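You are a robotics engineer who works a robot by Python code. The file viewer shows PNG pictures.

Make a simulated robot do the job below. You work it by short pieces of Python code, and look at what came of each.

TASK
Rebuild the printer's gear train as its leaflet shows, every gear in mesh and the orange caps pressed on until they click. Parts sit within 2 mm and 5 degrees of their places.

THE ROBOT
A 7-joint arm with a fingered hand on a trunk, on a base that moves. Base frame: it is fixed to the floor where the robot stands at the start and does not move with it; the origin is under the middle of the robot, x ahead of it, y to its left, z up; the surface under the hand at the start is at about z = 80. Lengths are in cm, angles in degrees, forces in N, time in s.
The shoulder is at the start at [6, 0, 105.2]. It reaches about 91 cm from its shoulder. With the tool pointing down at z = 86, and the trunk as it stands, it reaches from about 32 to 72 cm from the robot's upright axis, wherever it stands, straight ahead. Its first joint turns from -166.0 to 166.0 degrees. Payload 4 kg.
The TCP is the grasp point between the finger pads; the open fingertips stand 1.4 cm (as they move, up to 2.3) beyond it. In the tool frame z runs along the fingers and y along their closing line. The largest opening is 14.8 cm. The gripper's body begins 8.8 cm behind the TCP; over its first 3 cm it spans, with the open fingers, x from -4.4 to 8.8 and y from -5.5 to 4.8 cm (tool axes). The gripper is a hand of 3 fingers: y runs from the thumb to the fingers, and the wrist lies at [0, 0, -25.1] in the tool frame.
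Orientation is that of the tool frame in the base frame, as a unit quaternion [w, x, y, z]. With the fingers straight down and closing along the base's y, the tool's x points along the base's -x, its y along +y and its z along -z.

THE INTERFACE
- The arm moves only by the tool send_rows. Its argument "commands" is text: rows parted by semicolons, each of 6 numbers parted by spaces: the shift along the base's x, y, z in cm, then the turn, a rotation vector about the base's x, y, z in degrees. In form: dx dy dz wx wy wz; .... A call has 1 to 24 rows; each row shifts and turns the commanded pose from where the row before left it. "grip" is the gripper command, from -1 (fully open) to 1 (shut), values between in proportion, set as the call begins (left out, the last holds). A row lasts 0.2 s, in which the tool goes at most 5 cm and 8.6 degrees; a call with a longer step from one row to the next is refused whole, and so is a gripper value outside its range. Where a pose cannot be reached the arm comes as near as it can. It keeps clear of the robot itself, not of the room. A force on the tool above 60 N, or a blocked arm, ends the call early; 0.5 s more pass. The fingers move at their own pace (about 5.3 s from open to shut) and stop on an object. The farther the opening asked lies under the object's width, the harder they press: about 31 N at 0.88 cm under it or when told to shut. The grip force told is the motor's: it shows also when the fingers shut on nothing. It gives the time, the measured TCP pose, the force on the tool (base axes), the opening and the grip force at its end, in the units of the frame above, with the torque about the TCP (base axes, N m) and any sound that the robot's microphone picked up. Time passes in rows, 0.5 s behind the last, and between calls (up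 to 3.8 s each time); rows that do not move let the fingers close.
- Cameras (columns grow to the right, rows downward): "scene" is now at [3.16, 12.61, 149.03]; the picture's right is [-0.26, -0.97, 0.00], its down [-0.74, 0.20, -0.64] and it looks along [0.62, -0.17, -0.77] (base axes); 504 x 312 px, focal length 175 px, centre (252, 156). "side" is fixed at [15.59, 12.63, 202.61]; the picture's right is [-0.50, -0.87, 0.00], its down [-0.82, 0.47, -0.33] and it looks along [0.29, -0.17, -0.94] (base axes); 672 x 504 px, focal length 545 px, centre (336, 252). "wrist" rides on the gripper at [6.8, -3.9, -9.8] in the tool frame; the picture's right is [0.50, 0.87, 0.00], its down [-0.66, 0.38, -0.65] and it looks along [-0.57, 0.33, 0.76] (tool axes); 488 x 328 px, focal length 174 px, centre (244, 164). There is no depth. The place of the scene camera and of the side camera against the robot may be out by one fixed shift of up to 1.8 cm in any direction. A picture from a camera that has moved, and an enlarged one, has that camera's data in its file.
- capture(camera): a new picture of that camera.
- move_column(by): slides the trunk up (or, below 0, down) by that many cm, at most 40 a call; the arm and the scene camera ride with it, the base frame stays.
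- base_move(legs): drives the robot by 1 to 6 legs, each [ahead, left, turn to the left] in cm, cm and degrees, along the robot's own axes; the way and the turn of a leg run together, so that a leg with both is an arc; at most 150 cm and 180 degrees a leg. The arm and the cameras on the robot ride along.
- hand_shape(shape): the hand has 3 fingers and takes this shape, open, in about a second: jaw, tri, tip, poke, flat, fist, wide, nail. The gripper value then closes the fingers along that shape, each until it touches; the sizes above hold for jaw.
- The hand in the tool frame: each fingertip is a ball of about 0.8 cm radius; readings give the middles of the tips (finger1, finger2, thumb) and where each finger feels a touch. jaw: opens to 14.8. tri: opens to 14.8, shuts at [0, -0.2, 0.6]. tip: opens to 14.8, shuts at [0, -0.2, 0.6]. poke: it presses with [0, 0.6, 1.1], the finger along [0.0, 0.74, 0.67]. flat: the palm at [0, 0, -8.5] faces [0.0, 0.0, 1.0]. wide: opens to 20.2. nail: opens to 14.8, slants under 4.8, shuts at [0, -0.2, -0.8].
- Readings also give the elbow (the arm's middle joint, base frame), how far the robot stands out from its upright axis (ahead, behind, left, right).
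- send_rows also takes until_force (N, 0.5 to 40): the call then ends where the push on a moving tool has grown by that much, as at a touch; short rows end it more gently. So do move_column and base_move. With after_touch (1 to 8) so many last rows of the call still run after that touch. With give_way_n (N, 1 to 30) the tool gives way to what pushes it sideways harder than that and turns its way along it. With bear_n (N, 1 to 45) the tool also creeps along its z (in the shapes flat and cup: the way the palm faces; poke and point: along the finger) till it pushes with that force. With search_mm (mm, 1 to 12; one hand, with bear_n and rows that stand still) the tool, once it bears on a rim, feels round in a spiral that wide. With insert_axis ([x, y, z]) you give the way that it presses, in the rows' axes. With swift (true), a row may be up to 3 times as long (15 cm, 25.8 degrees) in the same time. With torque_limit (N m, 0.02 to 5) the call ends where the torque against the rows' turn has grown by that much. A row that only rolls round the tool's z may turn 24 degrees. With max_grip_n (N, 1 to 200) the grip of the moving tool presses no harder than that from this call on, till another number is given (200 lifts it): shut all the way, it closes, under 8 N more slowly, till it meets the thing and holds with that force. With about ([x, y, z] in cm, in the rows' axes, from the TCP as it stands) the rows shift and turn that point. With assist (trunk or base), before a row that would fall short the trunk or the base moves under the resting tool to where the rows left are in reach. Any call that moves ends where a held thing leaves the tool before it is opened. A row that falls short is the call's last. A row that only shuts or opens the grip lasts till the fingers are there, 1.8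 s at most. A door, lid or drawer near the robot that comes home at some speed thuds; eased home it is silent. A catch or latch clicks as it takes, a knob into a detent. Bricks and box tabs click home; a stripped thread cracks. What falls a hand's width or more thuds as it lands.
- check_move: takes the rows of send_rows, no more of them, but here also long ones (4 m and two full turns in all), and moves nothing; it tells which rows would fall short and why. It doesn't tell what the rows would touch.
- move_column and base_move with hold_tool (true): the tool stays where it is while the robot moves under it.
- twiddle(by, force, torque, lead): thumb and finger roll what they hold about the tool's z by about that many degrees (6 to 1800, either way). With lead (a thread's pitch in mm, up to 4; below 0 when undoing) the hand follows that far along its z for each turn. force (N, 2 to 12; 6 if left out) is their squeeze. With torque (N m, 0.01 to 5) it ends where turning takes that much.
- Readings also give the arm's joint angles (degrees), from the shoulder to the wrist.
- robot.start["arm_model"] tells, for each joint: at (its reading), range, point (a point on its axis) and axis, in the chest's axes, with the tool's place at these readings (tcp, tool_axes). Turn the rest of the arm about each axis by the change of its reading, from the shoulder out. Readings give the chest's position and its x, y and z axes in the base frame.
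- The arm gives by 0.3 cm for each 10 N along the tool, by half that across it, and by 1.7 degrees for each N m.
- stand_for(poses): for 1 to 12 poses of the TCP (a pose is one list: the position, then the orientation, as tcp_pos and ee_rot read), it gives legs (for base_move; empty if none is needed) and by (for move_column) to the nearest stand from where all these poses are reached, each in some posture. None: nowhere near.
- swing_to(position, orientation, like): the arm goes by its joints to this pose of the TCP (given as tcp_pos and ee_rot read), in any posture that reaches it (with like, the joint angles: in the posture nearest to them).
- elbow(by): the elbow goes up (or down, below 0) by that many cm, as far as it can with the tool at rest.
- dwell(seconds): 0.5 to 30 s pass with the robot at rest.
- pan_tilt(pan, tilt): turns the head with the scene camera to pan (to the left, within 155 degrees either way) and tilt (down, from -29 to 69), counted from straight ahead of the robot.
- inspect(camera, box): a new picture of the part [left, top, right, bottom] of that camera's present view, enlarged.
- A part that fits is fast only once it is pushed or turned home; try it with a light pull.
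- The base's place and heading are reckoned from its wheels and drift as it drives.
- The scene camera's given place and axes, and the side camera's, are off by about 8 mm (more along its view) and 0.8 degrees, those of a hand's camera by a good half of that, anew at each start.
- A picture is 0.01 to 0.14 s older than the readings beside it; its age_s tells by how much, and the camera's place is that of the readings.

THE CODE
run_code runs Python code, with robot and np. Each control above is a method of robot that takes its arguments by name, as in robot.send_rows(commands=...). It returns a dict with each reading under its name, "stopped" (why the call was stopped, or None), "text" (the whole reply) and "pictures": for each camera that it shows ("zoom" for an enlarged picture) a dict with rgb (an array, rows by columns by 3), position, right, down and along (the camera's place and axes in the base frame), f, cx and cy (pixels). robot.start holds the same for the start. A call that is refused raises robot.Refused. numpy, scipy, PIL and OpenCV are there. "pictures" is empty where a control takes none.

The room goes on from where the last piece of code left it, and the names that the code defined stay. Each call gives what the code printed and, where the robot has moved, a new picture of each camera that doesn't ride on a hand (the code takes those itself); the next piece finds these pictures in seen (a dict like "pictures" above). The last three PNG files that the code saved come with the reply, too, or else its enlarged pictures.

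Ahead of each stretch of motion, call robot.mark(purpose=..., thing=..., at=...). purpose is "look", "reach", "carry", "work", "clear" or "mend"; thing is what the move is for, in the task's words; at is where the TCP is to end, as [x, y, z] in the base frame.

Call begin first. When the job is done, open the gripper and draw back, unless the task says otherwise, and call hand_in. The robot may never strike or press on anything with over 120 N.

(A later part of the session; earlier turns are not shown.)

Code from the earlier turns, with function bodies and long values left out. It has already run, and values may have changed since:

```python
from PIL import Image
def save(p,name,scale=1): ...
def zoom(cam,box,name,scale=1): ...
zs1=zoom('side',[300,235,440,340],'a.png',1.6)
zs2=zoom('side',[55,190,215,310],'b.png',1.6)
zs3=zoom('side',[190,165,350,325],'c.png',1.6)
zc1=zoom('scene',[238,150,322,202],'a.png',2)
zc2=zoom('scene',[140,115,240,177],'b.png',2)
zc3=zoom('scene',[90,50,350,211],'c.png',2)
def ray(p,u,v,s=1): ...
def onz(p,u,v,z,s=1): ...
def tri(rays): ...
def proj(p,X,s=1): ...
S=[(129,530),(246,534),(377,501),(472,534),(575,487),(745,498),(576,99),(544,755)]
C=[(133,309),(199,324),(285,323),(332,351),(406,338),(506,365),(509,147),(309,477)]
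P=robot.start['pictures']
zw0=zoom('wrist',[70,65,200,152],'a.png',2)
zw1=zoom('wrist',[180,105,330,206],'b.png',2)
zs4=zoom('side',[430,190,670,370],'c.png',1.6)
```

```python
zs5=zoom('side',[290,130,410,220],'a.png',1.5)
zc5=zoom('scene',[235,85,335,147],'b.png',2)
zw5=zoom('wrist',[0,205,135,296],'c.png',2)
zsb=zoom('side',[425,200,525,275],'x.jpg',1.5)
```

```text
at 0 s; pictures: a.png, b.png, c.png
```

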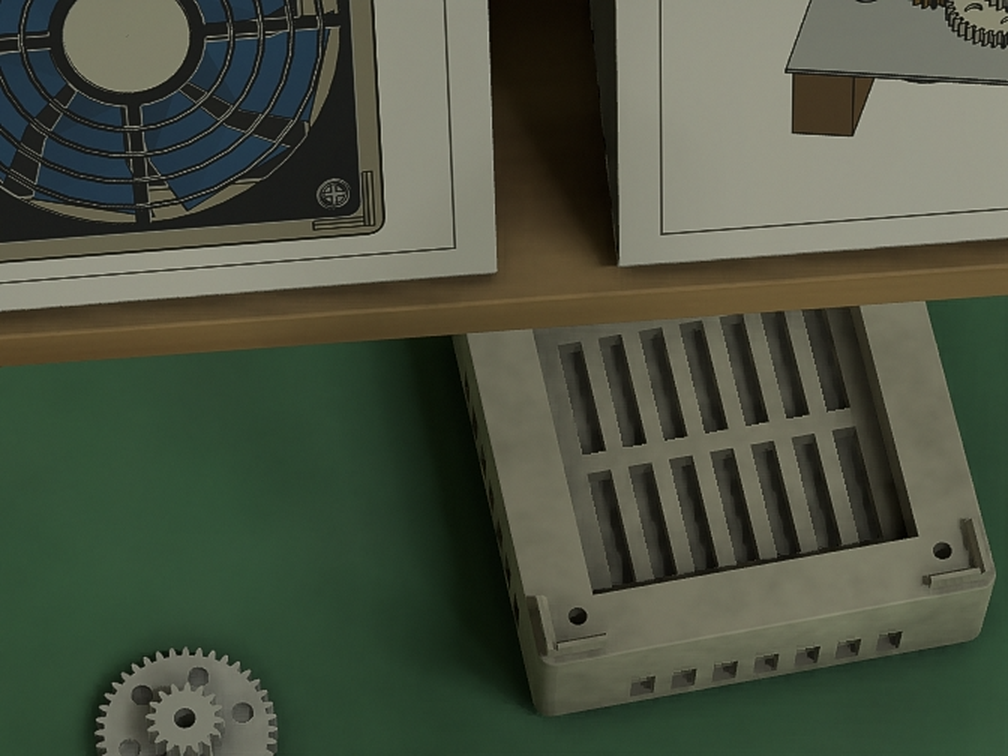

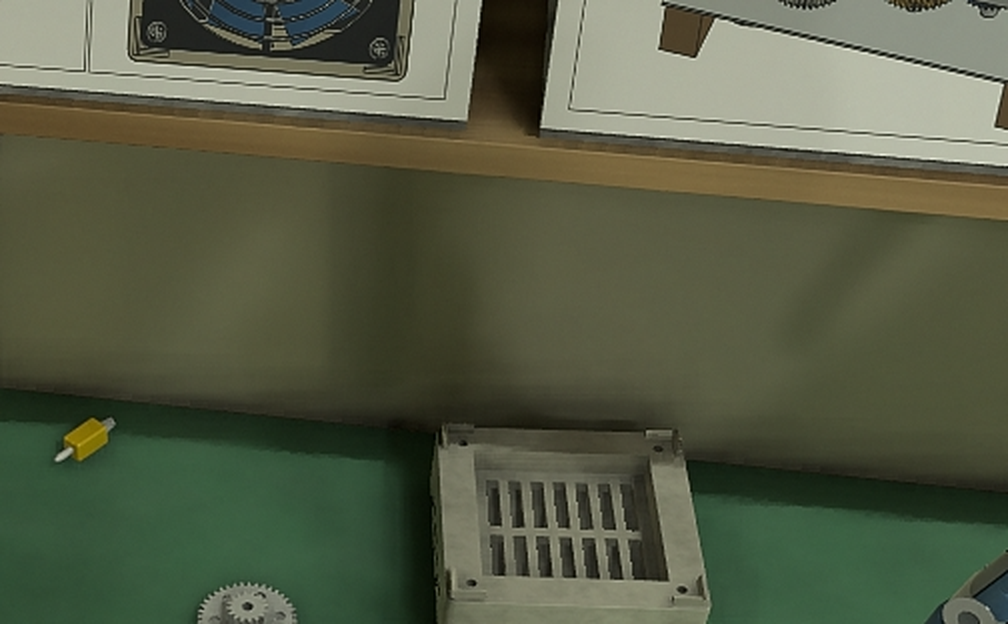

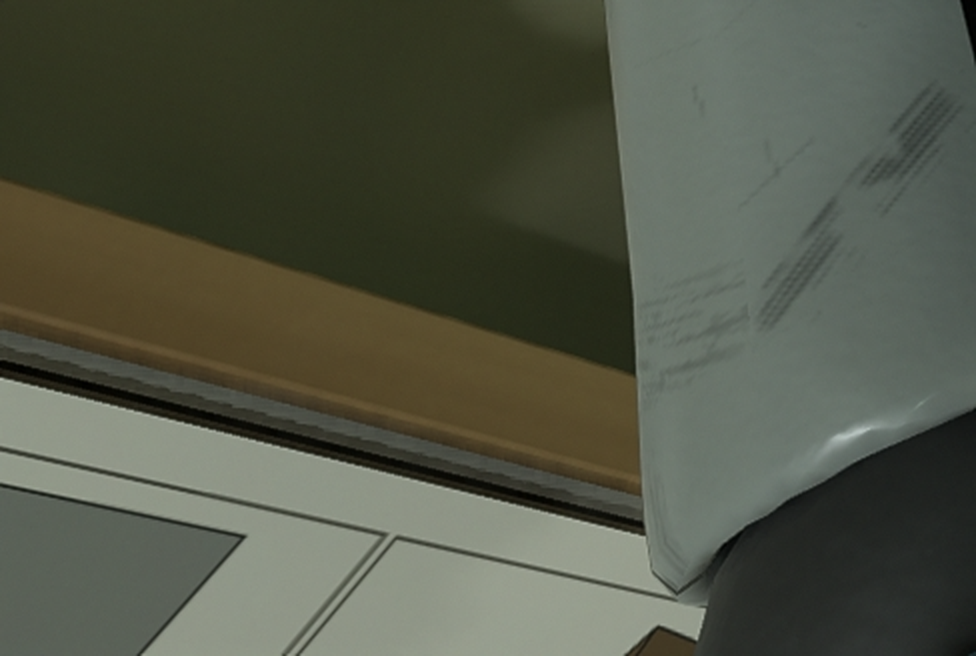

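```python
from scipy.spatial.transform import Rotation as Ro
from scipy.optimize import least_squares
def Rc(p):
    M=np.stack([p['right'],p['down'],p['along']],1); U,_,Vt=np.linalg.svd(M); return U@Vt
def corr(p,e):
    R=Rc(p); q=dict(p); R2=R@Ro.from_rotvec(np.radians(e[3:6])).as_matrix()
    q['position']=np.array(p['position'])+R@e[:3]; q['right'],q['down'],q['along']=R2.T; return q
OBS=[] # name, camkey, pic,u,v (native zoom px)
def ob(n,k,p,u,v,s,sig=1.0): OBS.append((n,k,{a:b for a,b in p.items() if a!='rgb'},u/s,v/s,sig))
names=['cFL','cFR','cNR','cNL','pL','pW','pK','pY','pB','pR','mot','footL','footR']
S=[(73,255),(913,193),(956,519),(94,585),(149,366),(360,377),(477,316),(601,354),(753,310),(899,309),(243,394),(111,611),(928,549)]
C=[(173,160),(832,246),(838,481),(125,380),(203,198),(367,240),(469,218),(565,262),(692,258),(814,278),(274,263),(137,432),(806,528)]
for n,s,c in zip(names,S,C): ob(n,'side',zs1,*s,1.6); ob(n,'scene',zc1,*c,2)
for n,w in zip(names,[(572,564),(232,199),(461,53),(763,483),(660,582),(610,495),(531,456),(516,390),(426,320),(364,241)]): ob(n,'wrist',zw1,*w,2)
S=[(129,530),(246,534),(377,501),(472,534),(575,487),(745,498),(576,99),(544,755)]
C=[(133,309),(199,324),(285,323),(332,351),(406,338),(506,365),(509,147),(309,477)]
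for n,s,c in zip(['hR','hB','hY','hK','hW','hL','cap1','gK'],S,C): ob(n,'side',zs2,*s,1.6); ob(n,'scene',zc2,*c,2)
for n,s,c in zip(['b1','b2','b3','b4'],[(98,472),(786,437),(781,557),(85,593)],[(135,276),(549,337),(514,401),(89,338)]): ob(n,'side',zs2,*s,1.6); ob(n,'scene',zc2,*c,2)
ob('gY','side',zs3,518,589,1.6);ob('gY','scene',zc2,914,515,2);ob('gY','wrist',zw1,688,622,2)
ob('gW','side',zs5,185,718,1.5);ob('gW','scene',zc5,247,606,2);ob('gW','wrist',zw1,329,615,2)
ob('gB','side',zsb,372,369,1.5);ob('gB','wrist',zw0,709,321,2);ob('gB','scene',zc3,931,453,2)
ob('box1','side',zs5,577,616,1.5);ob('box1','scene',zc5,471,582,2)
ob('box2','side',zs5,942,551,1.5);ob('box2','scene',zc5,682,590,2)
ob('lf1','side',zs5,455,248,1.5);ob('lf1','scene',zc5,445,99,2)
ob('lf2','side',zs5,662,234,1.5);ob('lf2','scene',zc5,569,110,2)
ob('box1','wrist',zw1,161,545,2)
ob('cap2','scene',zc2,890,118,2)
ob('bench','side',P['side'],15,353,1);ob('bench','scene',zc3,82,471,2)
LINES=[('side',zs5,0/1.5,366/1.5),('side',zs5,1007/1.5,296/1.5),('scene',zc5,0,133/2),('scene',zc5,1007/2,219/2),('wrist',zw5,0,180/2),('wrist',zw5,635/2,377/2),('side',zs3,0,89/1.6),('scene',zc3,48/2,143/2)]
pn=sorted(set(o[0] for o in OBS)); ck=['side','scene','wrist']
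X0={n:(tri([ray(o[2],o[3],o[4]) for o in OBS if o[0]==n])[0] if n!='cap2' else np.array([84,5,79.])) for n in pn}
def res(x):
    E={k:x[6*i:6*i+6] for i,k in enumerate(ck)}; th,sv,sz=x[18:21]; X={n:x[21+3*i:24+3*i] for i,n in enumerate(pn)}
    r=[]
    for n,k,p,u,v,sig in OBS: r+=list((proj(corr(p,E[k]),X[n])-[u,v])/sig)
    for k in ck: r+=list(E[k]/([.3,.3,.4,.3,.3,.3] if k=='wrist' else [.9,.9,1.2,.6,.6,.6]))
    for g in (['cFL','cFR','cNR','cNL'],['pW','pK','pY','pB'],['pL','pR'],['hR','hB','hY','hK','hW','hL','b1','b2','b3','b4'],['gY','gB'],['gW','gK'],['footL','footR','bench'],['cap1','cap2']):
        m=np.mean([X[n][2] for n in g]); r+=[(X[n][2]-m)/0.04 for n in g]
    ev=np.array([np.cos(th),np.sin(th),0])
    for k,p,u,v in LINES:
        o,d=ray(corr(p,E[k]),u,v); t=(sv-o@ev)/(d@ev); r.append(((o+t*d)[2]-sz)/0.15)
    return np.array(r)
x0=np.concatenate([np.zeros(18),[-0.44,58,110]]+[X0[n] for n in pn])
sol=least_squares(res,x0,loss='soft_l1'); x=sol.x
E={k:x[6*i:6*i+6] for i,k in enumerate(ck)}; X={n:x[21+3*i:24+3*i] for i,n in enumerate(pn)}
print(E,np.degrees(x[18]),x[19:21],np.sqrt(np.mean(sol.fun**2)))
sd=np.sqrt(np.diag(np.linalg.inv(sol.jac.T@sol.jac)))
TH=x[18]; ev=np.array([np.cos(TH),np.sin(TH),0]); el=np.array([-np.sin(TH),np.cos(TH),0]); SV,SZ=x[19:21]
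for i,n in enumerate(pn): print(n,X[n],sd[21+3*i:24+3*i],'v,l',round(X[n]@ev,2),round(X[n]@el,2))
```

```text
{'side': array([-0.34,  1.46,  0.23, -0.16, -0.27,  0.08]), 'scene': array([-0.09,  0.46, -0.07, -0.41, -0.59,  0.76]), 'wrist': array([-0.13,  0.07, -0.06, -0.16,  0.02,  0.06])} -25.37739686250053 [ 55.9  110.12] 0.2989009013160825
b1 [81.75 48.47 80.03] [0.98 0.99 0.74] v,l 53.09 78.83
b2 [70.86 26.9  80.03] [0.82 0.73 0.73] v,l 52.49 54.67
b3 [66.88 28.88 80.03] [0.78 0.74 0.73] v,l 48.05 54.75
b4 [77.75 50.45 80.03] [0.93 1.   0.73] v,l 48.62 78.9
bench [67.58 67.21 79.16] [0.9  1.21 0.74] v,l 32.25 89.69
box1 [ 59.22 -17.51  83.02] [0.67 0.39 0.7 ] v,l 61.01 9.56
box2 [ 55.8  -27.62  82.91] [0.65 0.42 0.78] v,l 62.25 -1.04
cFL [50.9   0.5  82.76] [0.58 0.45 0.66] v,l 45.77 22.27
cFR [ 40.06 -22.33  82.76] [0.48 0.36 0.66] v,l 45.76 -3.0
cNL [41.78  4.82 82.75] [0.5  0.47 0.66] v,l 35.68 22.27
cNR [ 30.98 -17.99  82.76] [0.42 0.34 0.66] v,l 35.7 -2.98
cap1 [86.71 28.22 79.94] [1.04 0.78 0.84] v,l 66.25 62.66
cap2 [82.92  6.42 79.94] [1.04 0.59 0.84] v,l 72.17 41.34
footL [41.64  4.51 79.15] [0.51 0.47 0.74] v,l 35.69 21.92
footR [ 31.11 -17.71  79.16] [0.43 0.36 0.74] v,l 35.7 -2.67
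gB [ 40.4  -35.04  80.59] [0.5  0.42 0.72] v,l 51.52 -14.34
gK [64.21 38.72 80.56] [0.76 0.85 0.73] v,l 41.42 62.51
gW [63.   -6.73 80.56] [0.71 0.44 0.73] v,l 59.81 20.92
gY [53.69 10.58 80.58] [0.63 0.54 0.72] v,l 43.98 32.57
hB [77.   44.79 80.03] [0.91 0.94 0.73] v,l 50.37 73.47
hK [73.04 37.92 80.03] [0.86 0.85 0.73] v,l 49.74 65.57
hL [69.49 29.1  80.03] [0.81 0.75 0.73] v,l 50.32 56.08
hR [79.17 48.3  80.03] [0.95 0.98 0.73] v,l 50.83 77.57
hW [72.86 34.12 80.03] [0.85 0.81 0.73] v,l 51.2 62.05
hY [75.84 40.36 80.03] [0.89 0.88 0.73] v,l 51.22 68.96
lf1 [ 57.07 -11.95 112.64] [0.62 0.39 0.44] v,l 56.69 13.66
lf2 [ 55.12 -16.08 112.6 ] [0.6  0.38 0.44] v,l 56.69 9.09
mot [44.31 -1.6  84.06] [0.52 0.43 0.69] v,l 40.72 17.54
pB [ 38.38 -15.06  87.32] [0.46 0.35 0.61] v,l 41.13 2.84
pK [42.15 -8.13 87.32] [0.49 0.38 0.61] v,l 41.57 10.72
pL [45.47  0.76 87.55] [0.52 0.44 0.61] v,l 40.76 20.18
pR [ 36.31 -18.62  87.55] [0.44 0.35 0.61] v,l 40.79 -1.27
pW [42.25 -4.31 87.34] [0.49 0.4  0.61] v,l 40.02 14.22
pY [ 39.43 -10.62  87.34] [0.47 0.37 0.61] v,l 40.18 7.3
at 0 s; pictures: none, as the robot has not moved
```

```python
zs6=zoom('side',[270,290,555,504],'a.png',1.5)
zw6=zoom('wrist',[230,0,488,173],'b.png',2)
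zc6=zoom('scene',[330,40,470,127],'c.png',2)
sd_=corr(P['side'],E['side']); sc_=corr(P['scene'],E['scene'])
def vl(p): return np.array([p@ev,p@el,p[2]])
def W(v,l,z): return ev*v+el*l+np.array([0,0,z])
print(vl(onz(sd_,153,368,0)),vl(onz(sd_,495,343,0)),vl(onz(sc_,180,219,0)),vl(onz(sc_,342,243,0)),vl(onz(sd_,133,450,0)))
```

```text
[38.65 84.35  0.  ] [ 38.02 -41.93   0.  ] [38.33 84.96  0.  ] [ 42.07 -47.61   0.  ] [10.8  90.34  0.  ]
at 0 s; pictures: a.png, b.png, c.png
```

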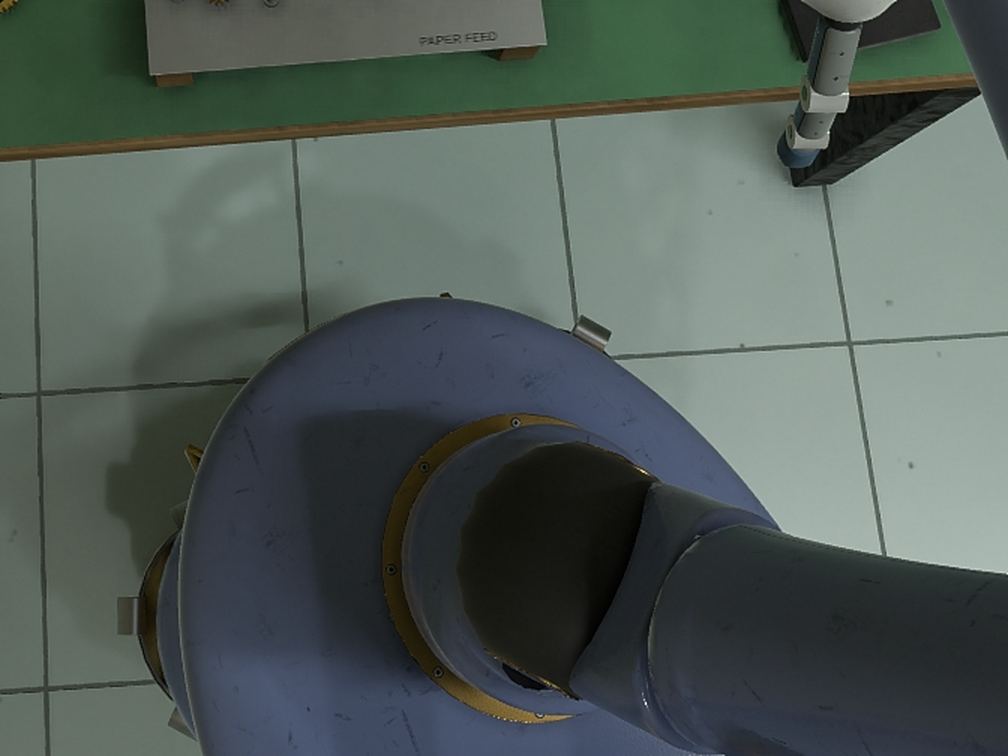

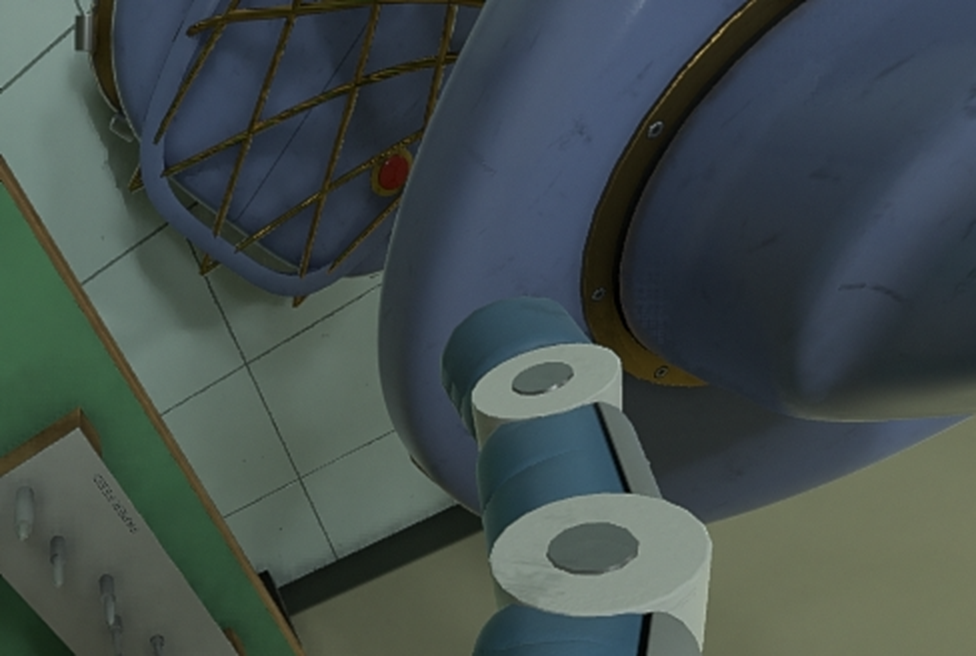

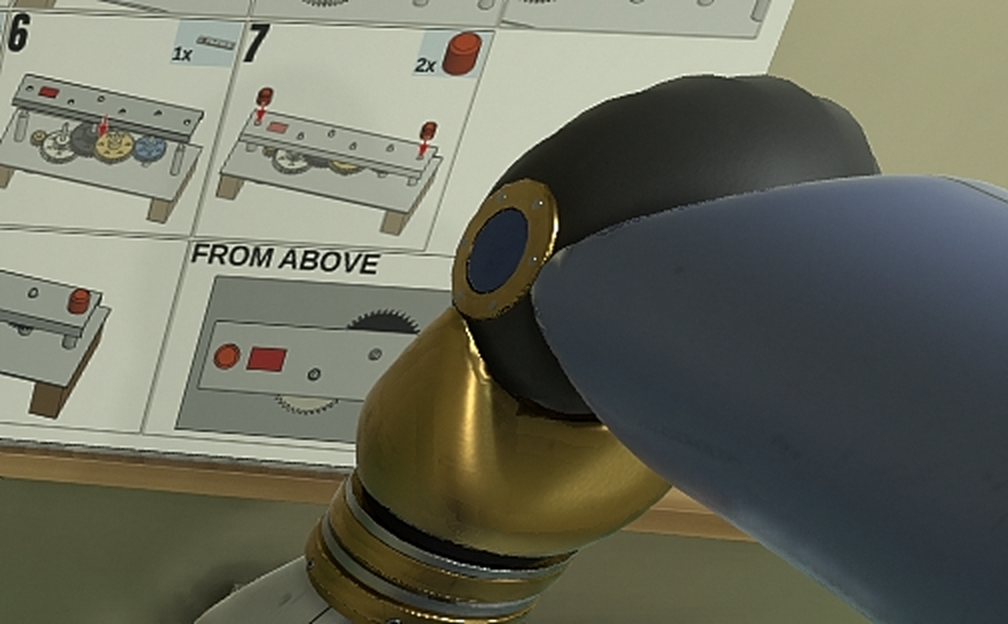

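```python
wr=np.array([24.13,-23.54,105.22+28.57]); elb=np.array([-5.98,-11.52,134.63])
def dist(p,k,u,v,s,c):
    o,d=ray(corr(p,E[k]),u,v,s); return round(float(np.linalg.norm(np.cross(c-o,d))),2)
print([dist(zc6,'scene',u,v,2,wr) for u,v in [(500,180),(590,108),(700,75),(770,75),(850,115),(878,170)]])
print([dist(zs4,'side',u,v,1.6,wr) for u,v in [(375,160),(410,100),(500,68),(580,92),(630,150),(636,200)]])
def dline(p,k,u,v,s,a,ax):
    o,d=ray(corr(p,E[k]),u,v,s); n=np.cross(d,ax); n/=np.linalg.norm(n); t=np.linalg.lstsq(np.stack([ax,-d],1),o-a,rcond=None)[0][0]; return round(float((o-a)@n),2),round(float(t),1)
ax5=np.array([0.9404,-0.316,-0.1256])
print([dline(zs4,'side',u,v,1.6,wr,ax5) for u,v in [(408,280),(650,230),(520,570),(770,520),(610,800),(905,800)]])
print([dline(P['side'],'side',u,v,1,wr,ax5) for u,v in [(577,398),(640,388),(578,440),(656,430)]])
for z in (75,80,85,89): print(z,[onz(corr(zs6,E['side']),u,v,z,1.5)[:2] for u,v in [(185,550),(230,400),(310,330),(440,297),(600,352),(775,525)]],[onz(corr(zw6,E['wrist']),u,v,z,2)[:2] for u,v in [(485,0),(420,150),(380,330),(410,460)]])
zg1=zoom('scene',[205,135,289,187],'a.png',3)
zg2=zoom('scene',[160,118,244,170],'b.png',3)
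zg3=zoom('side',[100,190,212,274],'c.png',2)
```

```text
[3.95, 3.82, 3.62, 3.56, 3.43, 3.38]
[3.94, 3.95, 3.67, 3.49, 3.51, 3.49]
[(-3.62, -1.6), (3.12, -2.7), (-3.65, -11.0), (2.9, -11.8), (-3.65, -17.7), (3.14, -19.7)]
[(-3.71, -21.3), (3.08, -22.0), (-5.3, -25.8), (2.82, -26.6)]
75 [array([16.06, 16.96]), array([22.49, 10.07]), array([23.71,  3.43]), array([21.33, -4.93]), array([ 13.28, -12.01]), array([ -0.92, -15.67])] [array([  5.47, -10.31]), array([11.08, -8.19]), array([18.74, -2.76]), array([24. ,  6.2])]
80 [array([16.01, 16.83]), array([22.18, 10.21]), array([23.36,  3.83]), array([21.06, -4.21]), array([ 13.33, -11.  ]), array([ -0.31, -14.52])] [array([  6.84, -12.28]), array([ 11.81, -10.41]), array([18.59, -5.6 ]), array([23.25,  2.33])]
85 [array([15.95, 16.69]), array([21.87, 10.34]), array([23.  ,  4.23]), array([20.8 , -3.48]), array([13.39, -9.99]), array([  0.31, -13.37])] [array([  8.21, -14.26]), array([ 12.54, -12.63]), array([18.44, -8.44]), array([22.5 , -1.54])]
89 [array([15.91, 16.59]), array([21.63, 10.45]), array([22.71,  4.55]), array([20.59, -2.89]), array([13.43, -9.19]), array([  0.8 , -12.45])] [array([  9.31, -15.84]), array([ 13.12, -14.4 ]), array([ 18.32, -10.71]), array([21.89, -4.63])]
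at 0 s; pictures: a.png, b.png, c.png
```

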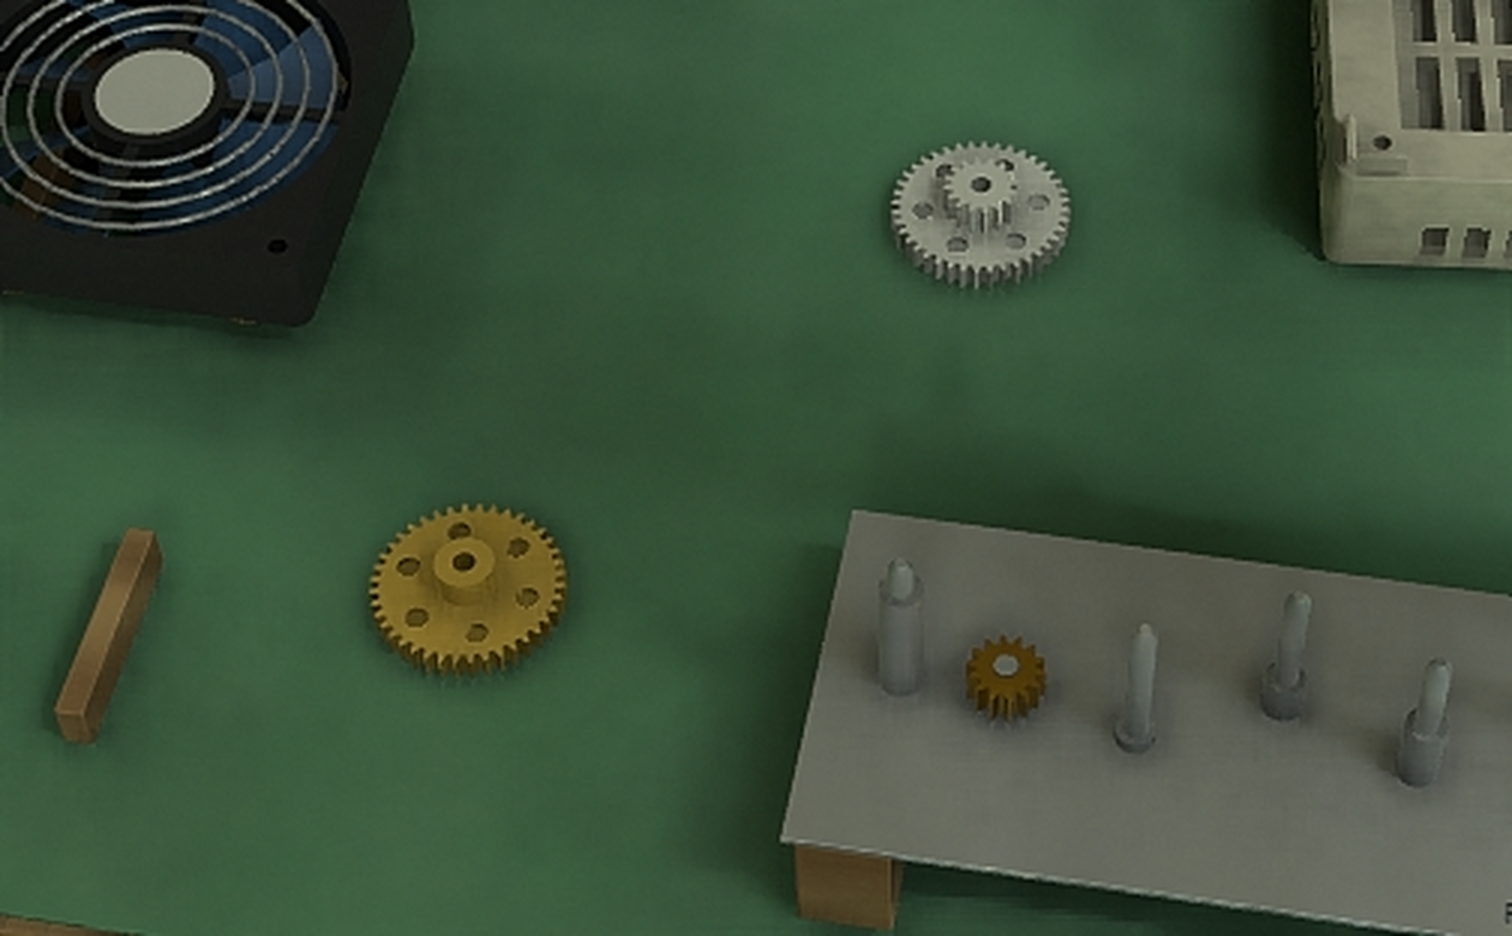

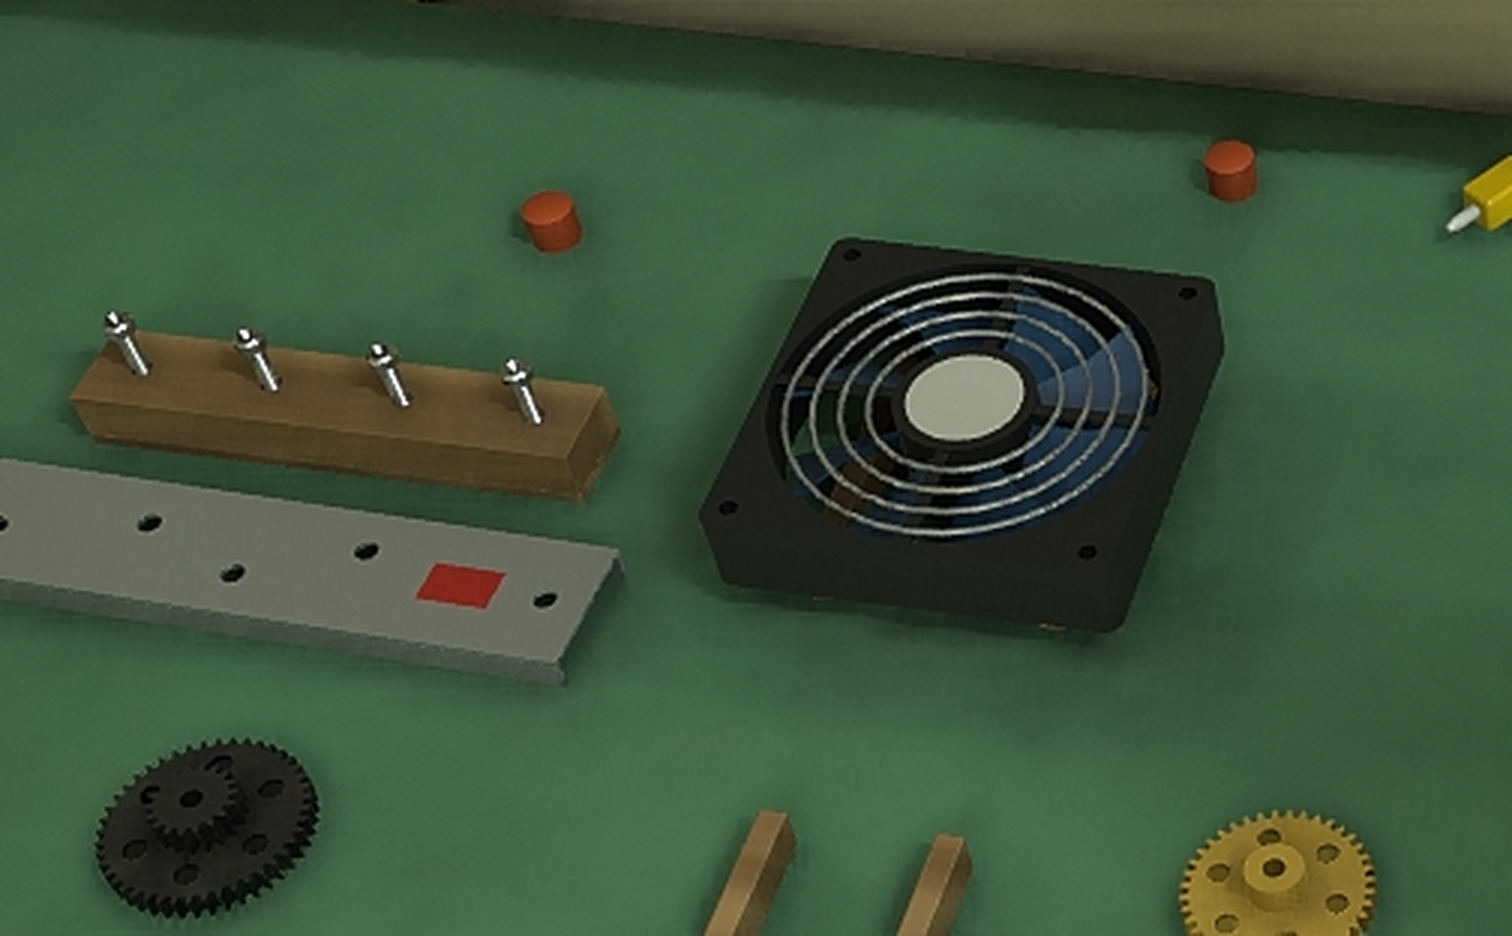

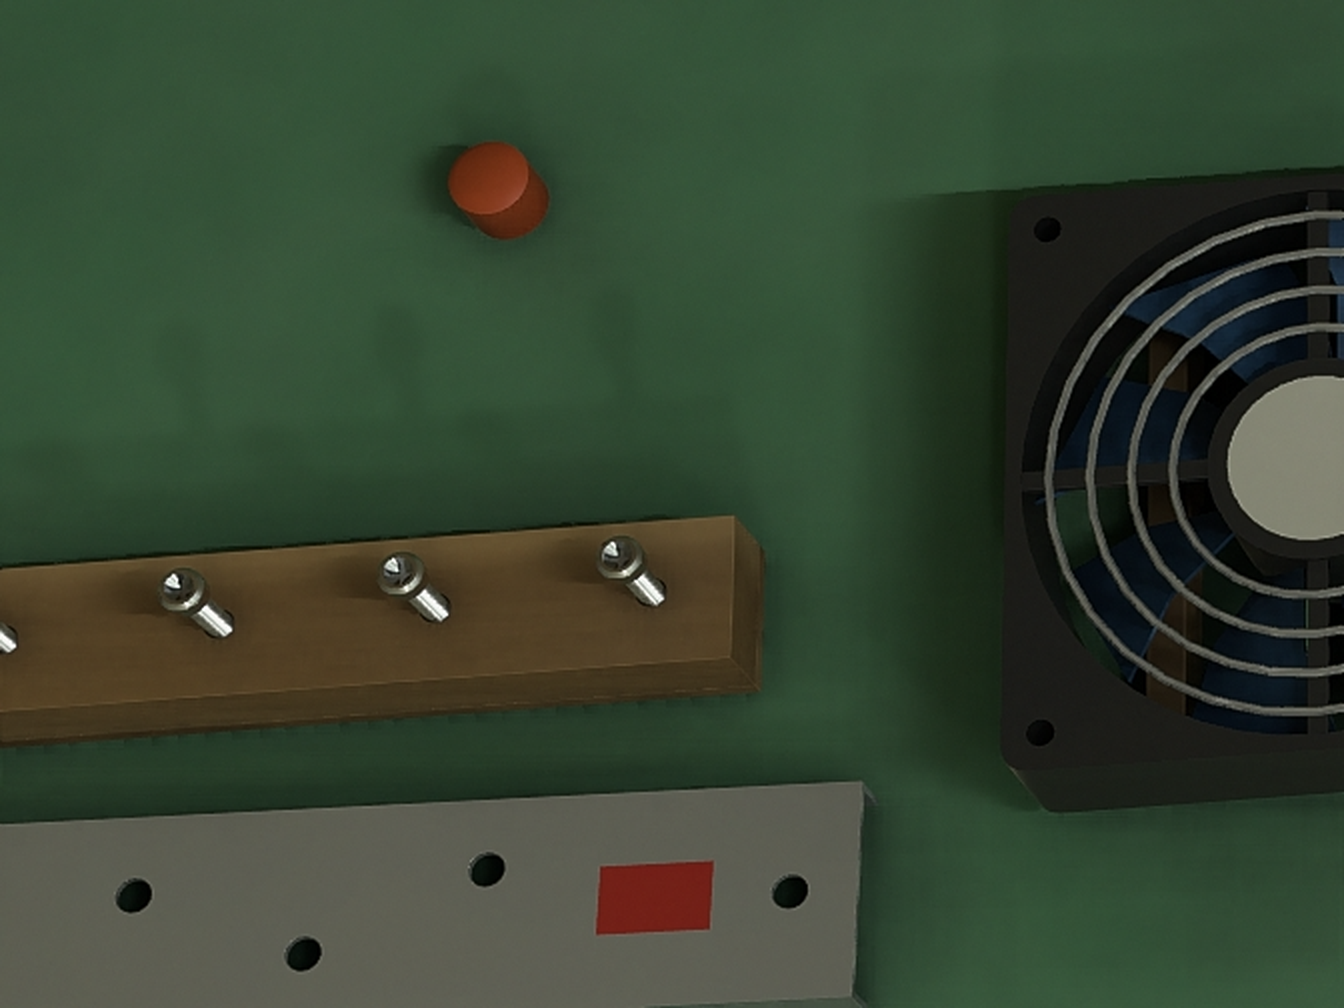

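```python
def zat(p,u,v,s,xy):
    o,d=ray(p,u,v,s); t=((np.array(xy[:2])-o[:2])@d[:2])/(d[:2]@d[:2]); return (o+t*d)[2]
g1=corr(zg1,E['scene']); g2=corr(zg2,E['scene']); g3=corr(zg3,E['side'])
c=onz(g1,981,184,80.57,3); zd=zat(g1,981,206,3,c); e=onz(g1,981,272,zd,3); print('white disc top',zd,'R',np.linalg.norm((e-c)[:2]),'bottom',zat(g1,981,289,3,e),'pinion D',np.linalg.norm(onz(g1,943,184,80.57,3)-onz(g1,1019,184,80.57,3)),'D',np.linalg.norm(onz(g1,891,206,zd,3)-onz(g1,1071,206,zd,3)))
c=onz(g1,464,561,80.57,3); zd=zat(g1,467.5,581.5,3,c); e=onz(g1,460,661,zd,3); print('yellow disc top',zd,'R',np.linalg.norm((e-c)[:2]),'bottom',zat(g1,462,677,3,e),'hub',np.linalg.norm(onz(g1,434,561,80.57,3)-onz(g1,494,561,80.57,3)))
c=onz(g2,548,208,80.5,3); print('cap D',np.linalg.norm(onz(g2,522,208,80.5,3)-onz(g2,574,208,80.5,3)),'h',80.5-zat(g2,555,235,3,c))
c=onz(g3,489,178,80.5,2); print('cap D',np.linalg.norm(onz(g3,449,178,80.5,2)-onz(g3,529,178,80.5,2)),'h',80.5-zat(g3,509,203,2,c))
c=onz(g2,559,662,80.03,3); print('bridge h',80.03-zat(g2,565,686,3,c)); print('hole',np.linalg.norm(onz(g3,772,891,80,2)-onz(g3,808,891,80,2)))
for n,a,b in [('screw',(516,372),(619,556)),('screw',(249,340),(183,590)),('blk',(602,387),(735,516)),('blk',(567,457),(731,656)),('fan',(852,256),(1047,229)),('fan',(728,508),(1040,733)),('hL',(545,600),(790,891)),('cap',(548,208),(489,178))]:
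    q=tri([ray(g2,*a,3),ray(g3,*b,2)]); print(n,vl(q[0]),q[1])
print('fan',vl(onz(g2,1215,280,82.3,3)),vl(onz(g2,840,237,82.3,3)),vl(onz(g2,1110,572,82.3,3)))
print('cap2',vl(onz(g2,1230,157,80.3,3)),'cap1',vl(onz(g2,548,208,80.3,3)),'back',vl(onz(g2,1230,88,79,3)))
AM=robot.start['arm_model']; Q0=np.array(AM['at']); PT=np.array(AM['point']); AX=np.array(AM['axis']); AX/=np.linalg.norm(AX,axis=1)[:,None]; RG=np.array(AM['range'])
def fk(q,cp=(0,0,105.22),cR=np.eye(3)):
    R=np.eye(3); t=np.zeros(3); pts=[]
    for i in range(7):
        pts.append(R@PT[i]+t)
        Ri=Ro.from_rotvec(AX[i]*np.radians(q[i]-Q0[i])).as_matrix()
        t=R@(PT[i]-Ri@PT[i])+t; R=R@Ri
    p=R@np.array(AM['tcp'])+t; Rt=R@np.array(AM['tool_axes']).T
    return cR@p+cp,cR@Rt,np.array(pts)@cR.T+cp
print(fk(np.zeros(7)))
```

```text
white disc top 79.61267322669407 R 2.6023744267653943 bottom 78.85745457306714 pinion D 2.234657774778132 D 5.334821921478087
yellow disc top 79.63289882938065 R 2.5861404901864304 bottom 78.88775854553785 hub 1.6101378342479788
cap D 1.6903332957386636 h 1.1287793551889536
cap D 1.6313189491816755 h 1.2241796539645975
bridge h 1.0097200429105158
hole 0.7086030737586382
screw [56.54 58.77 82.71] [0.003, 0.003]
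screw [56.44 67.21 82.83] [0.001, 0.001]
blk [57.91 57.1  80.99] [0.019, 0.019]
blk [54.97 57.06 80.96] [0.022, 0.022]
fan [62.85 50.48 82.78] [0.007, 0.007]
fan [52.13 50.42 82.93] [0.015, 0.015]
hL [50.31 56.1  79.96] [0.003, 0.003]
cap [66.16 62.59 80.08] [0.02, 0.02]
fan [64.06 39.37 82.3 ] [64.1  51.41 82.3 ] [52.05 39.2  82.3 ]
cap2 [71.78 41.2  80.3 ] cap1 [65.95 62.41 80.3 ] back [76.61 42.65 79.  ]
(array([  6.  ,  -0.  , 196.32]), array([[ 0., -1., -0.],
       [ 1.,  0., -0.],
       [ 0., -0.,  1.]]), array([[  6.  ,   0.  ,  89.05],
       [  6.01,  -0.  , 105.24],
       [  6.01,   0.  , 115.34],
       [  9.66,  -0.  , 138.9 ],
       [  6.01,   0.  , 149.26],
       [  6.01,  -0.  , 171.25],
       [  6.01,  -0.  , 178.25]]))
at 0 s; pictures: none, as the robot has not moved
```

```python
import time, cv2
tgt=W(5,27,0)[:2]; th=TH
V=np.array([[np.sin(th)/th,-(1-np.cos(th))/th],[(1-np.cos(th))/th,np.sin(th)/th]])
leg=np.linalg.solve(V,tgt); print(tgt,leg)
robot.mark(purpose='reach',thing='white gear',at=[63.0,-6.7,80.0])
r=robot.base_move(legs=[[float(leg[0]),float(leg[1]),float(np.degrees(th))]]); print(r['text']); LAST=r
```

```text
[16.09 22.25] [10.9  25.45]
t: 2.1
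tcp_pos: [27.9, -9.72, 108.69]
ee_rot: [0.001, 0.218, 0.976, 0.0]
contact_force: [0.7, 0.0, 0.1]
torque: [0.04, -0.03, 0.01]
grip_width: 14.77
finger_force: 0.0
shape: jaw
fingertips: [[7.05, 4.1, 0.59], [-7.1, 4.1, 0.53], [0.03, -8.2, 0.56]]
joint angles: [-32.9, -32.4, -59.6, 115.9, -27.8, 82.8, -108.6]
elbow: [5.54, 13.79, 134.62]
trunk travel left (down, up): [-48.7, 10.3]
robot x, y, heading: [15.71, 21.83, -25.0]
stands out: [32.4, 34.6, 32.1, 32.6]
chest position: [16.12, 21.89, 105.26]
chest axes: [[0.9047, -0.4261, -0.0001], [0.4261, 0.9047, -0.0002], [0.0002, 0.0001, 1.0]]
head pan, tilt: [-15.2, 50.3]
at 2 s; pictures: scene, side
```

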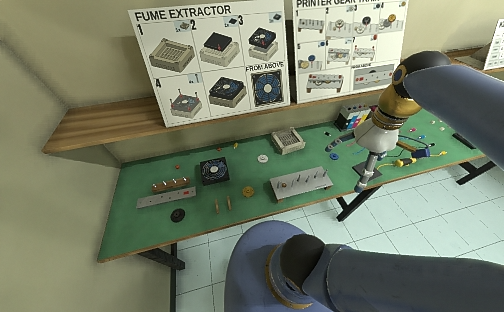

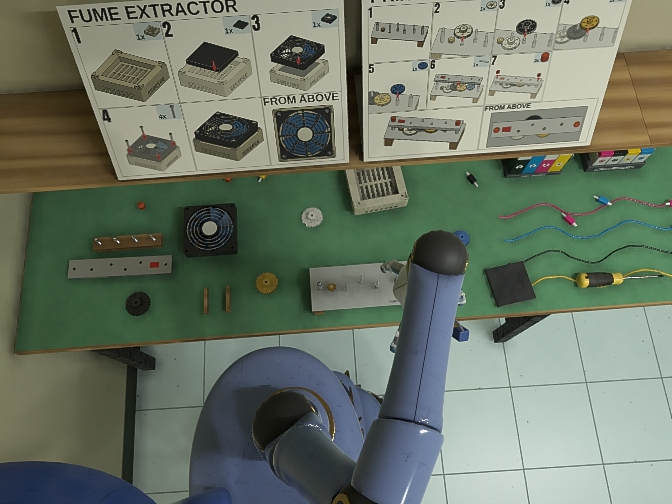

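```python
SIZE={'wrist':(488,328),'scene':(504,312),'side':(672,504)}
def Rq(q): return Ro.from_quat([q[1],q[2],q[3],q[0]]).as_matrix()
def mosaic(cam,k=4):
    w,h=SIZE[cam]; out=np.zeros((h*k,w*k,3),np.uint8)
    for j in range(k):
        for i in range(k):
            r=robot.inspect(camera=cam,box=[i*w/k,j*h/k,(i+1)*w/k,(j+1)*h/k]); p=r['pictures']['zoom']
            out[j*h:(j+1)*h,i*w:(i+1)*w]=p['rgb']
            if i==0 and j==0: q=dict(p)
            else: assert abs(p['cx']+i*w-q['cx'])<.2 and abs(p['cy']+j*h-q['cy'])<.2
    q['rgb']=out; q['cam']=cam; q['state']={a:b for a,b in LAST.items() if a!='pictures'}
    return q
def crop(p,box,name,s=1,gain=1,marks=None):
    x0,y0,x1,y1=[int(b) for b in box]
    im=Image.fromarray(p['rgb']).crop((x0,y0,x1,y1)).resize((int((x1-x0)*s),int((y1-y0)*s)),Image.BICUBIC)
    a=np.clip(np.array(im)*float(gain),0,255).astype(np.uint8)
    if marks is not None:
        for m in np.array(marks).reshape(-1,2):
            cv2.circle(a,(int(((m[0]-x0)*s-.5)*16),int(((m[1]-y0)*s-.5)*16)),16,(255,0,0),-1,cv2.LINE_AA,4)
    Image.fromarray(a).save(name)
    q={k:v for k,v in p.items() if k!='rgb'}; q['cx']=p['cx']-x0; q['cy']=p['cy']-y0; return q
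t=time.time(); MW1=mosaic('wrist'); MS1=mosaic('scene',6); print(time.time()-t)
print({a:b for a,b in MW1.items() if a not in('rgb','state')})
pts=np.array([X[n] for n in pn])
crop(MW1,[600,300,1700,1100],'a.png',1,1.2,proj(corr(MW1,E['wrist']),pts))
crop(MS1,[780,850,2100,1400],'b.png',1,1.2,proj(corr(MS1,E['scene']),pts))
print(robot.check_move(commands='20 10 0 0 0 -30')['text'])
print(robot.capture(camera='wrist').keys())
```

```text
24.213122844696045
{'position': array([ 20.26, -10.38, 118.37]), 'right': array([-0.08,  1.  , -0.  ]), 'down': array([0.75, 0.06, 0.65]), 'along': array([ 0.65,  0.05, -0.76]), 'f': 694.8, 'cx': 976.0, 'cy': 656.0, 'age_s': 0.047, 'cam': 'wrist'}
every row is in reach
fingertips at the last pose, as now bent (base frame): [[47.2, 8.4, 108.1], [55.3, -3.3, 108.1], [41.2, -4.4, 108.1]]
dict_keys(['stopped', 'text', 'taken', 'pictures'])
at 2 s; pictures: scene, side, a.png, b.png
```

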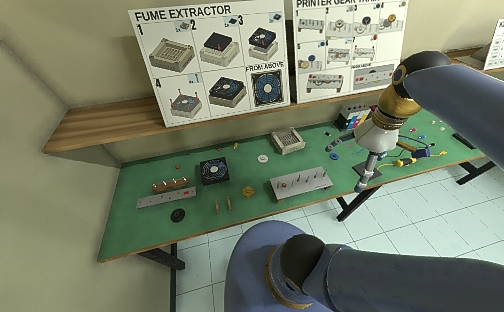

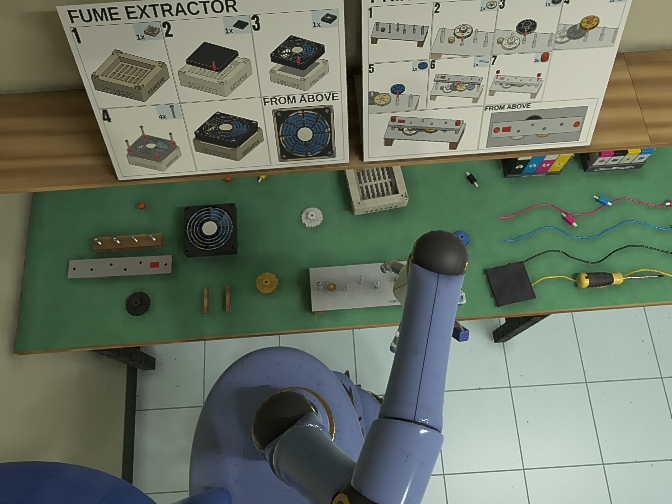

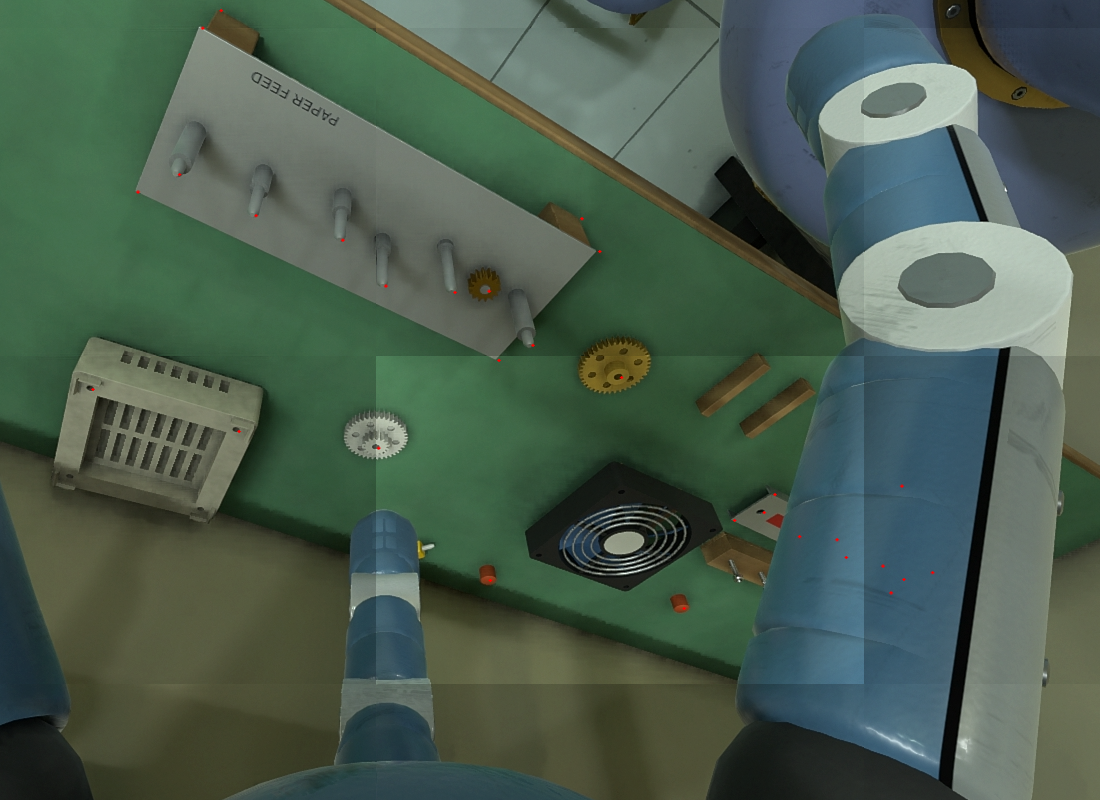

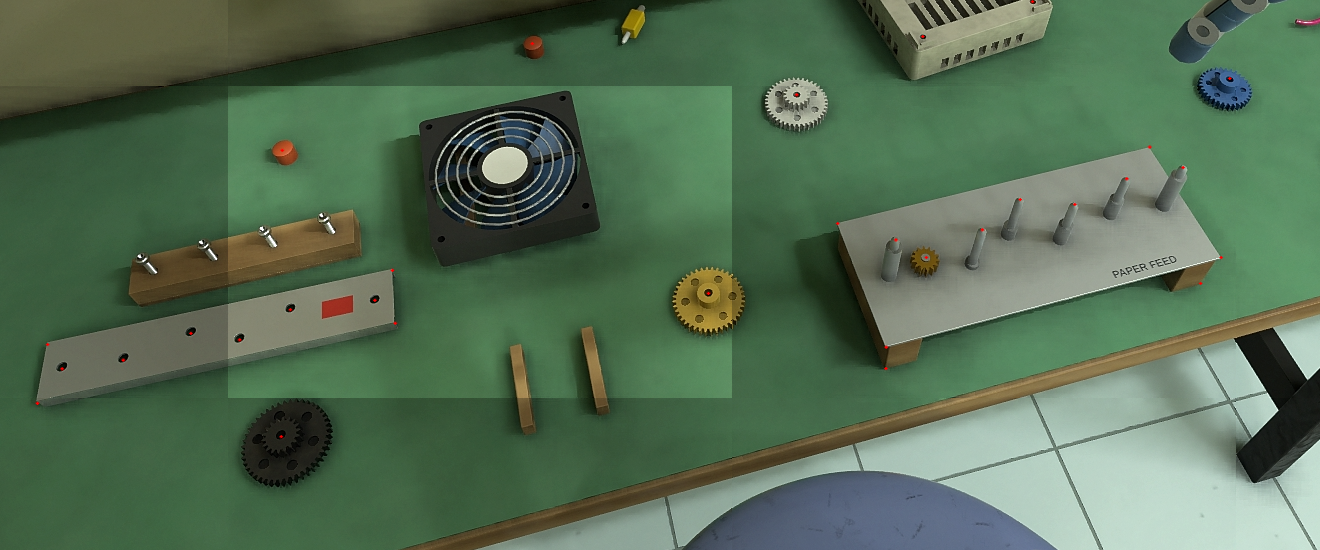

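```python
R0=np.diag([-1.,1,-1])
def RT(psi,tilt=0,tdir=180):
    R=Ro.from_euler('z',np.radians(psi-210)+TH).as_matrix()@R0
    if tilt:
        d=W(np.cos(np.radians(tdir)),np.sin(np.radians(tdir)),0); R=Ro.from_rotvec(np.cross([0,0,1],d)*np.radians(tilt)).as_matrix()@R
    return R
def cur(): return np.array(LAST['tcp_pos'],float),Rq(LAST['ee_rot'])
def rows_from(poses,start=None):
    p,R=start or cur(); out=[]
    for p2,R2 in poses:
        out.append(np.concatenate([p2-p,np.degrees(Ro.from_matrix(R2@R.T).as_rotvec())])); p,R=p2,R2
    return np.array(out)
def txt(rows): return '; '.join(' '.join('%.3f'%a for a in r) for r in rows)
def path(wps,R1=None,step=3.0,rstep=7.0,n=None,start=None,rot=None,rwin=(0,1),smooth=3):
    p,R=start or cur(); pts=[p]+[np.array(w,float) for w in wps]
    for _ in range(smooth):
        if len(pts)<3: break
        q=[pts[0]]
        for a,b,c in zip(pts[:-2],pts[1:-1],pts[2:]):
            d=min(np.linalg.norm(a-b),np.linalg.norm(c-b))*.25
            q+=[b+(a-b)/np.linalg.norm(a-b)*d,b+(c-b)/np.linalg.norm(c-b)*d]
        pts=q+[pts[-1]]
    pts=np.array(pts); s=np.concatenate([[0],np.cumsum(np.linalg.norm(np.diff(pts,axis=0),axis=1))])
    rv=np.zeros(3) if R1 is None else Ro.from_matrix(R1@R.T).as_rotvec()
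    if rot is not None and np.sign(rv[2])!=rot: rv=rv-rv/np.linalg.norm(rv)*2*np.pi
    if n is None: n=max(2,int(np.ceil(1.3*max(s[-1]/step,np.degrees(np.linalg.norm(rv))/rstep/(rwin[1]-rwin[0])))))
    t=np.arange(1,n+1)/n; u=0.4*t+0.6*(3*t*t-2*t**3)
    poses=[(np.array([np.interp(a*s[-1],s,pts[:,k]) for k in range(3)]),Ro.from_rotvec(rv*np.clip((a-rwin[0])/(rwin[1]-rwin[0]),0,1)).as_matrix()@R) for a in u]
    return rows_from(poses,(p,R))
def armpts(r=None):
    r=r or LAST
    return fk(np.array(r['joint angles']),np.array(r['chest position']),np.array(r['chest axes']).T)
def status(r=None,full=False):
    r=r or LAST; p=np.array(r['tcp_pos']); R=Rq(r['ee_rot']); c=vl(R@[.866,-.5,0])
    _,_,pts=armpts(r); f=pts[4]-pts[5]
    print('t',r['t'],'stop:',r['stopped'],'| vlz',vl(p),'psi %.2f'%(np.degrees(np.arctan2(c[1],c[0]))%360),'zaxis deg',np.degrees(vl(R[:,2])[:2]),'F',vl(np.array(r['contact_force'])),'T',vl(np.array(r['torque'])),'w',r['grip_width'],'ff',r['finger_force'])
    print('   tips',r['fingertips'],'q',r['joint angles'],'chest z',r['chest position'][2],'elbow',vl(np.array(r['elbow'])),'wrist',vl(pts[5]),'slope %.1f'%np.degrees(np.arcsin(f[2]/np.linalg.norm(f))))
    known=('t:','tcp_pos','ee_rot','contact_force','torque','grip_width','finger_force','shape','fingertips','joint angles','elbow','trunk','robot x','stands','chest','head pan')
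    for l in r['text'].split('\n'):
        if full or not l.startswith(known): print('   >',l)
def send(rows,**kw):
    global LAST
    rows=np.array(rows,float).reshape(-1,6)
    for i in range(0,len(rows),24):
        LAST=robot.send_rows(commands=txt(rows[i:i+24]),**kw)
        if LAST['stopped']: break
    status(); return LAST
def do(f,**kw):
    global LAST
    LAST=f(**kw); status(); return LAST
def G(w): return float(1-2*w/14.8)
do(robot.hand_shape,shape='nail')
rows=path([W(43,19,112)],RT(186),n=14)
print(robot.check_move(commands=txt(rows))['text'])
send(rows,grip=G(3.8)); print(LAST['pictures'].keys())
save(robot.capture(camera='wrist')['pictures']['wrist'],'a.png',2)
```

```text
t 3.0 stop: None | vlz [ 29.34   3.11 108.74] psi 210.20 zaxis deg [0.11 0.03] F [-0.93  0.56  0.9 ] T [0.01 0.   0.  ] w 14.77 ff 0.1
   tips [[7.05, 4.1, 0.59], [-7.1, 4.1, 0.53], [0.03, -8.2, 0.56]] q [-32.9, -32.4, -59.6, 115.9, -27.8, 82.8, -108.6] chest z 105.23 elbow [ -0.91  14.99 134.67] wrist [ 29.44   3.19 133.83] slope 7.2
every row is in reach
fingertips at the last pose, as now bent (base frame): [[45.6, 6.8, 111.4], [54.8, -4.0, 111.4], [40.9, -6.6, 111.4]]
t 6.2 stop: None | vlz [ 43.02  19.1  111.97] psi 186.20 zaxis deg [0. 0.] F [-0.31 -0.04 -0.2 ] T [-0.03  0.02  0.  ] w 3.87 ff 0.0
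   tips [[2.33, 1.42, -0.75], [-2.3, 1.31, -0.7], [0.0, -2.67, -0.83]] q [-37.6, -8.5, -45.5, 105.8, -6.2, 80.4, -72.5] chest z 105.23 elbow [ 10.93  23.27 138.87] wrist [ 43.14  19.14 137.01] slope 9.7
   > joints allow a turn about the tool's z of: [250.0, -150.0]
dict_keys([])
at 6 s; pictures: scene, side, a.png
```

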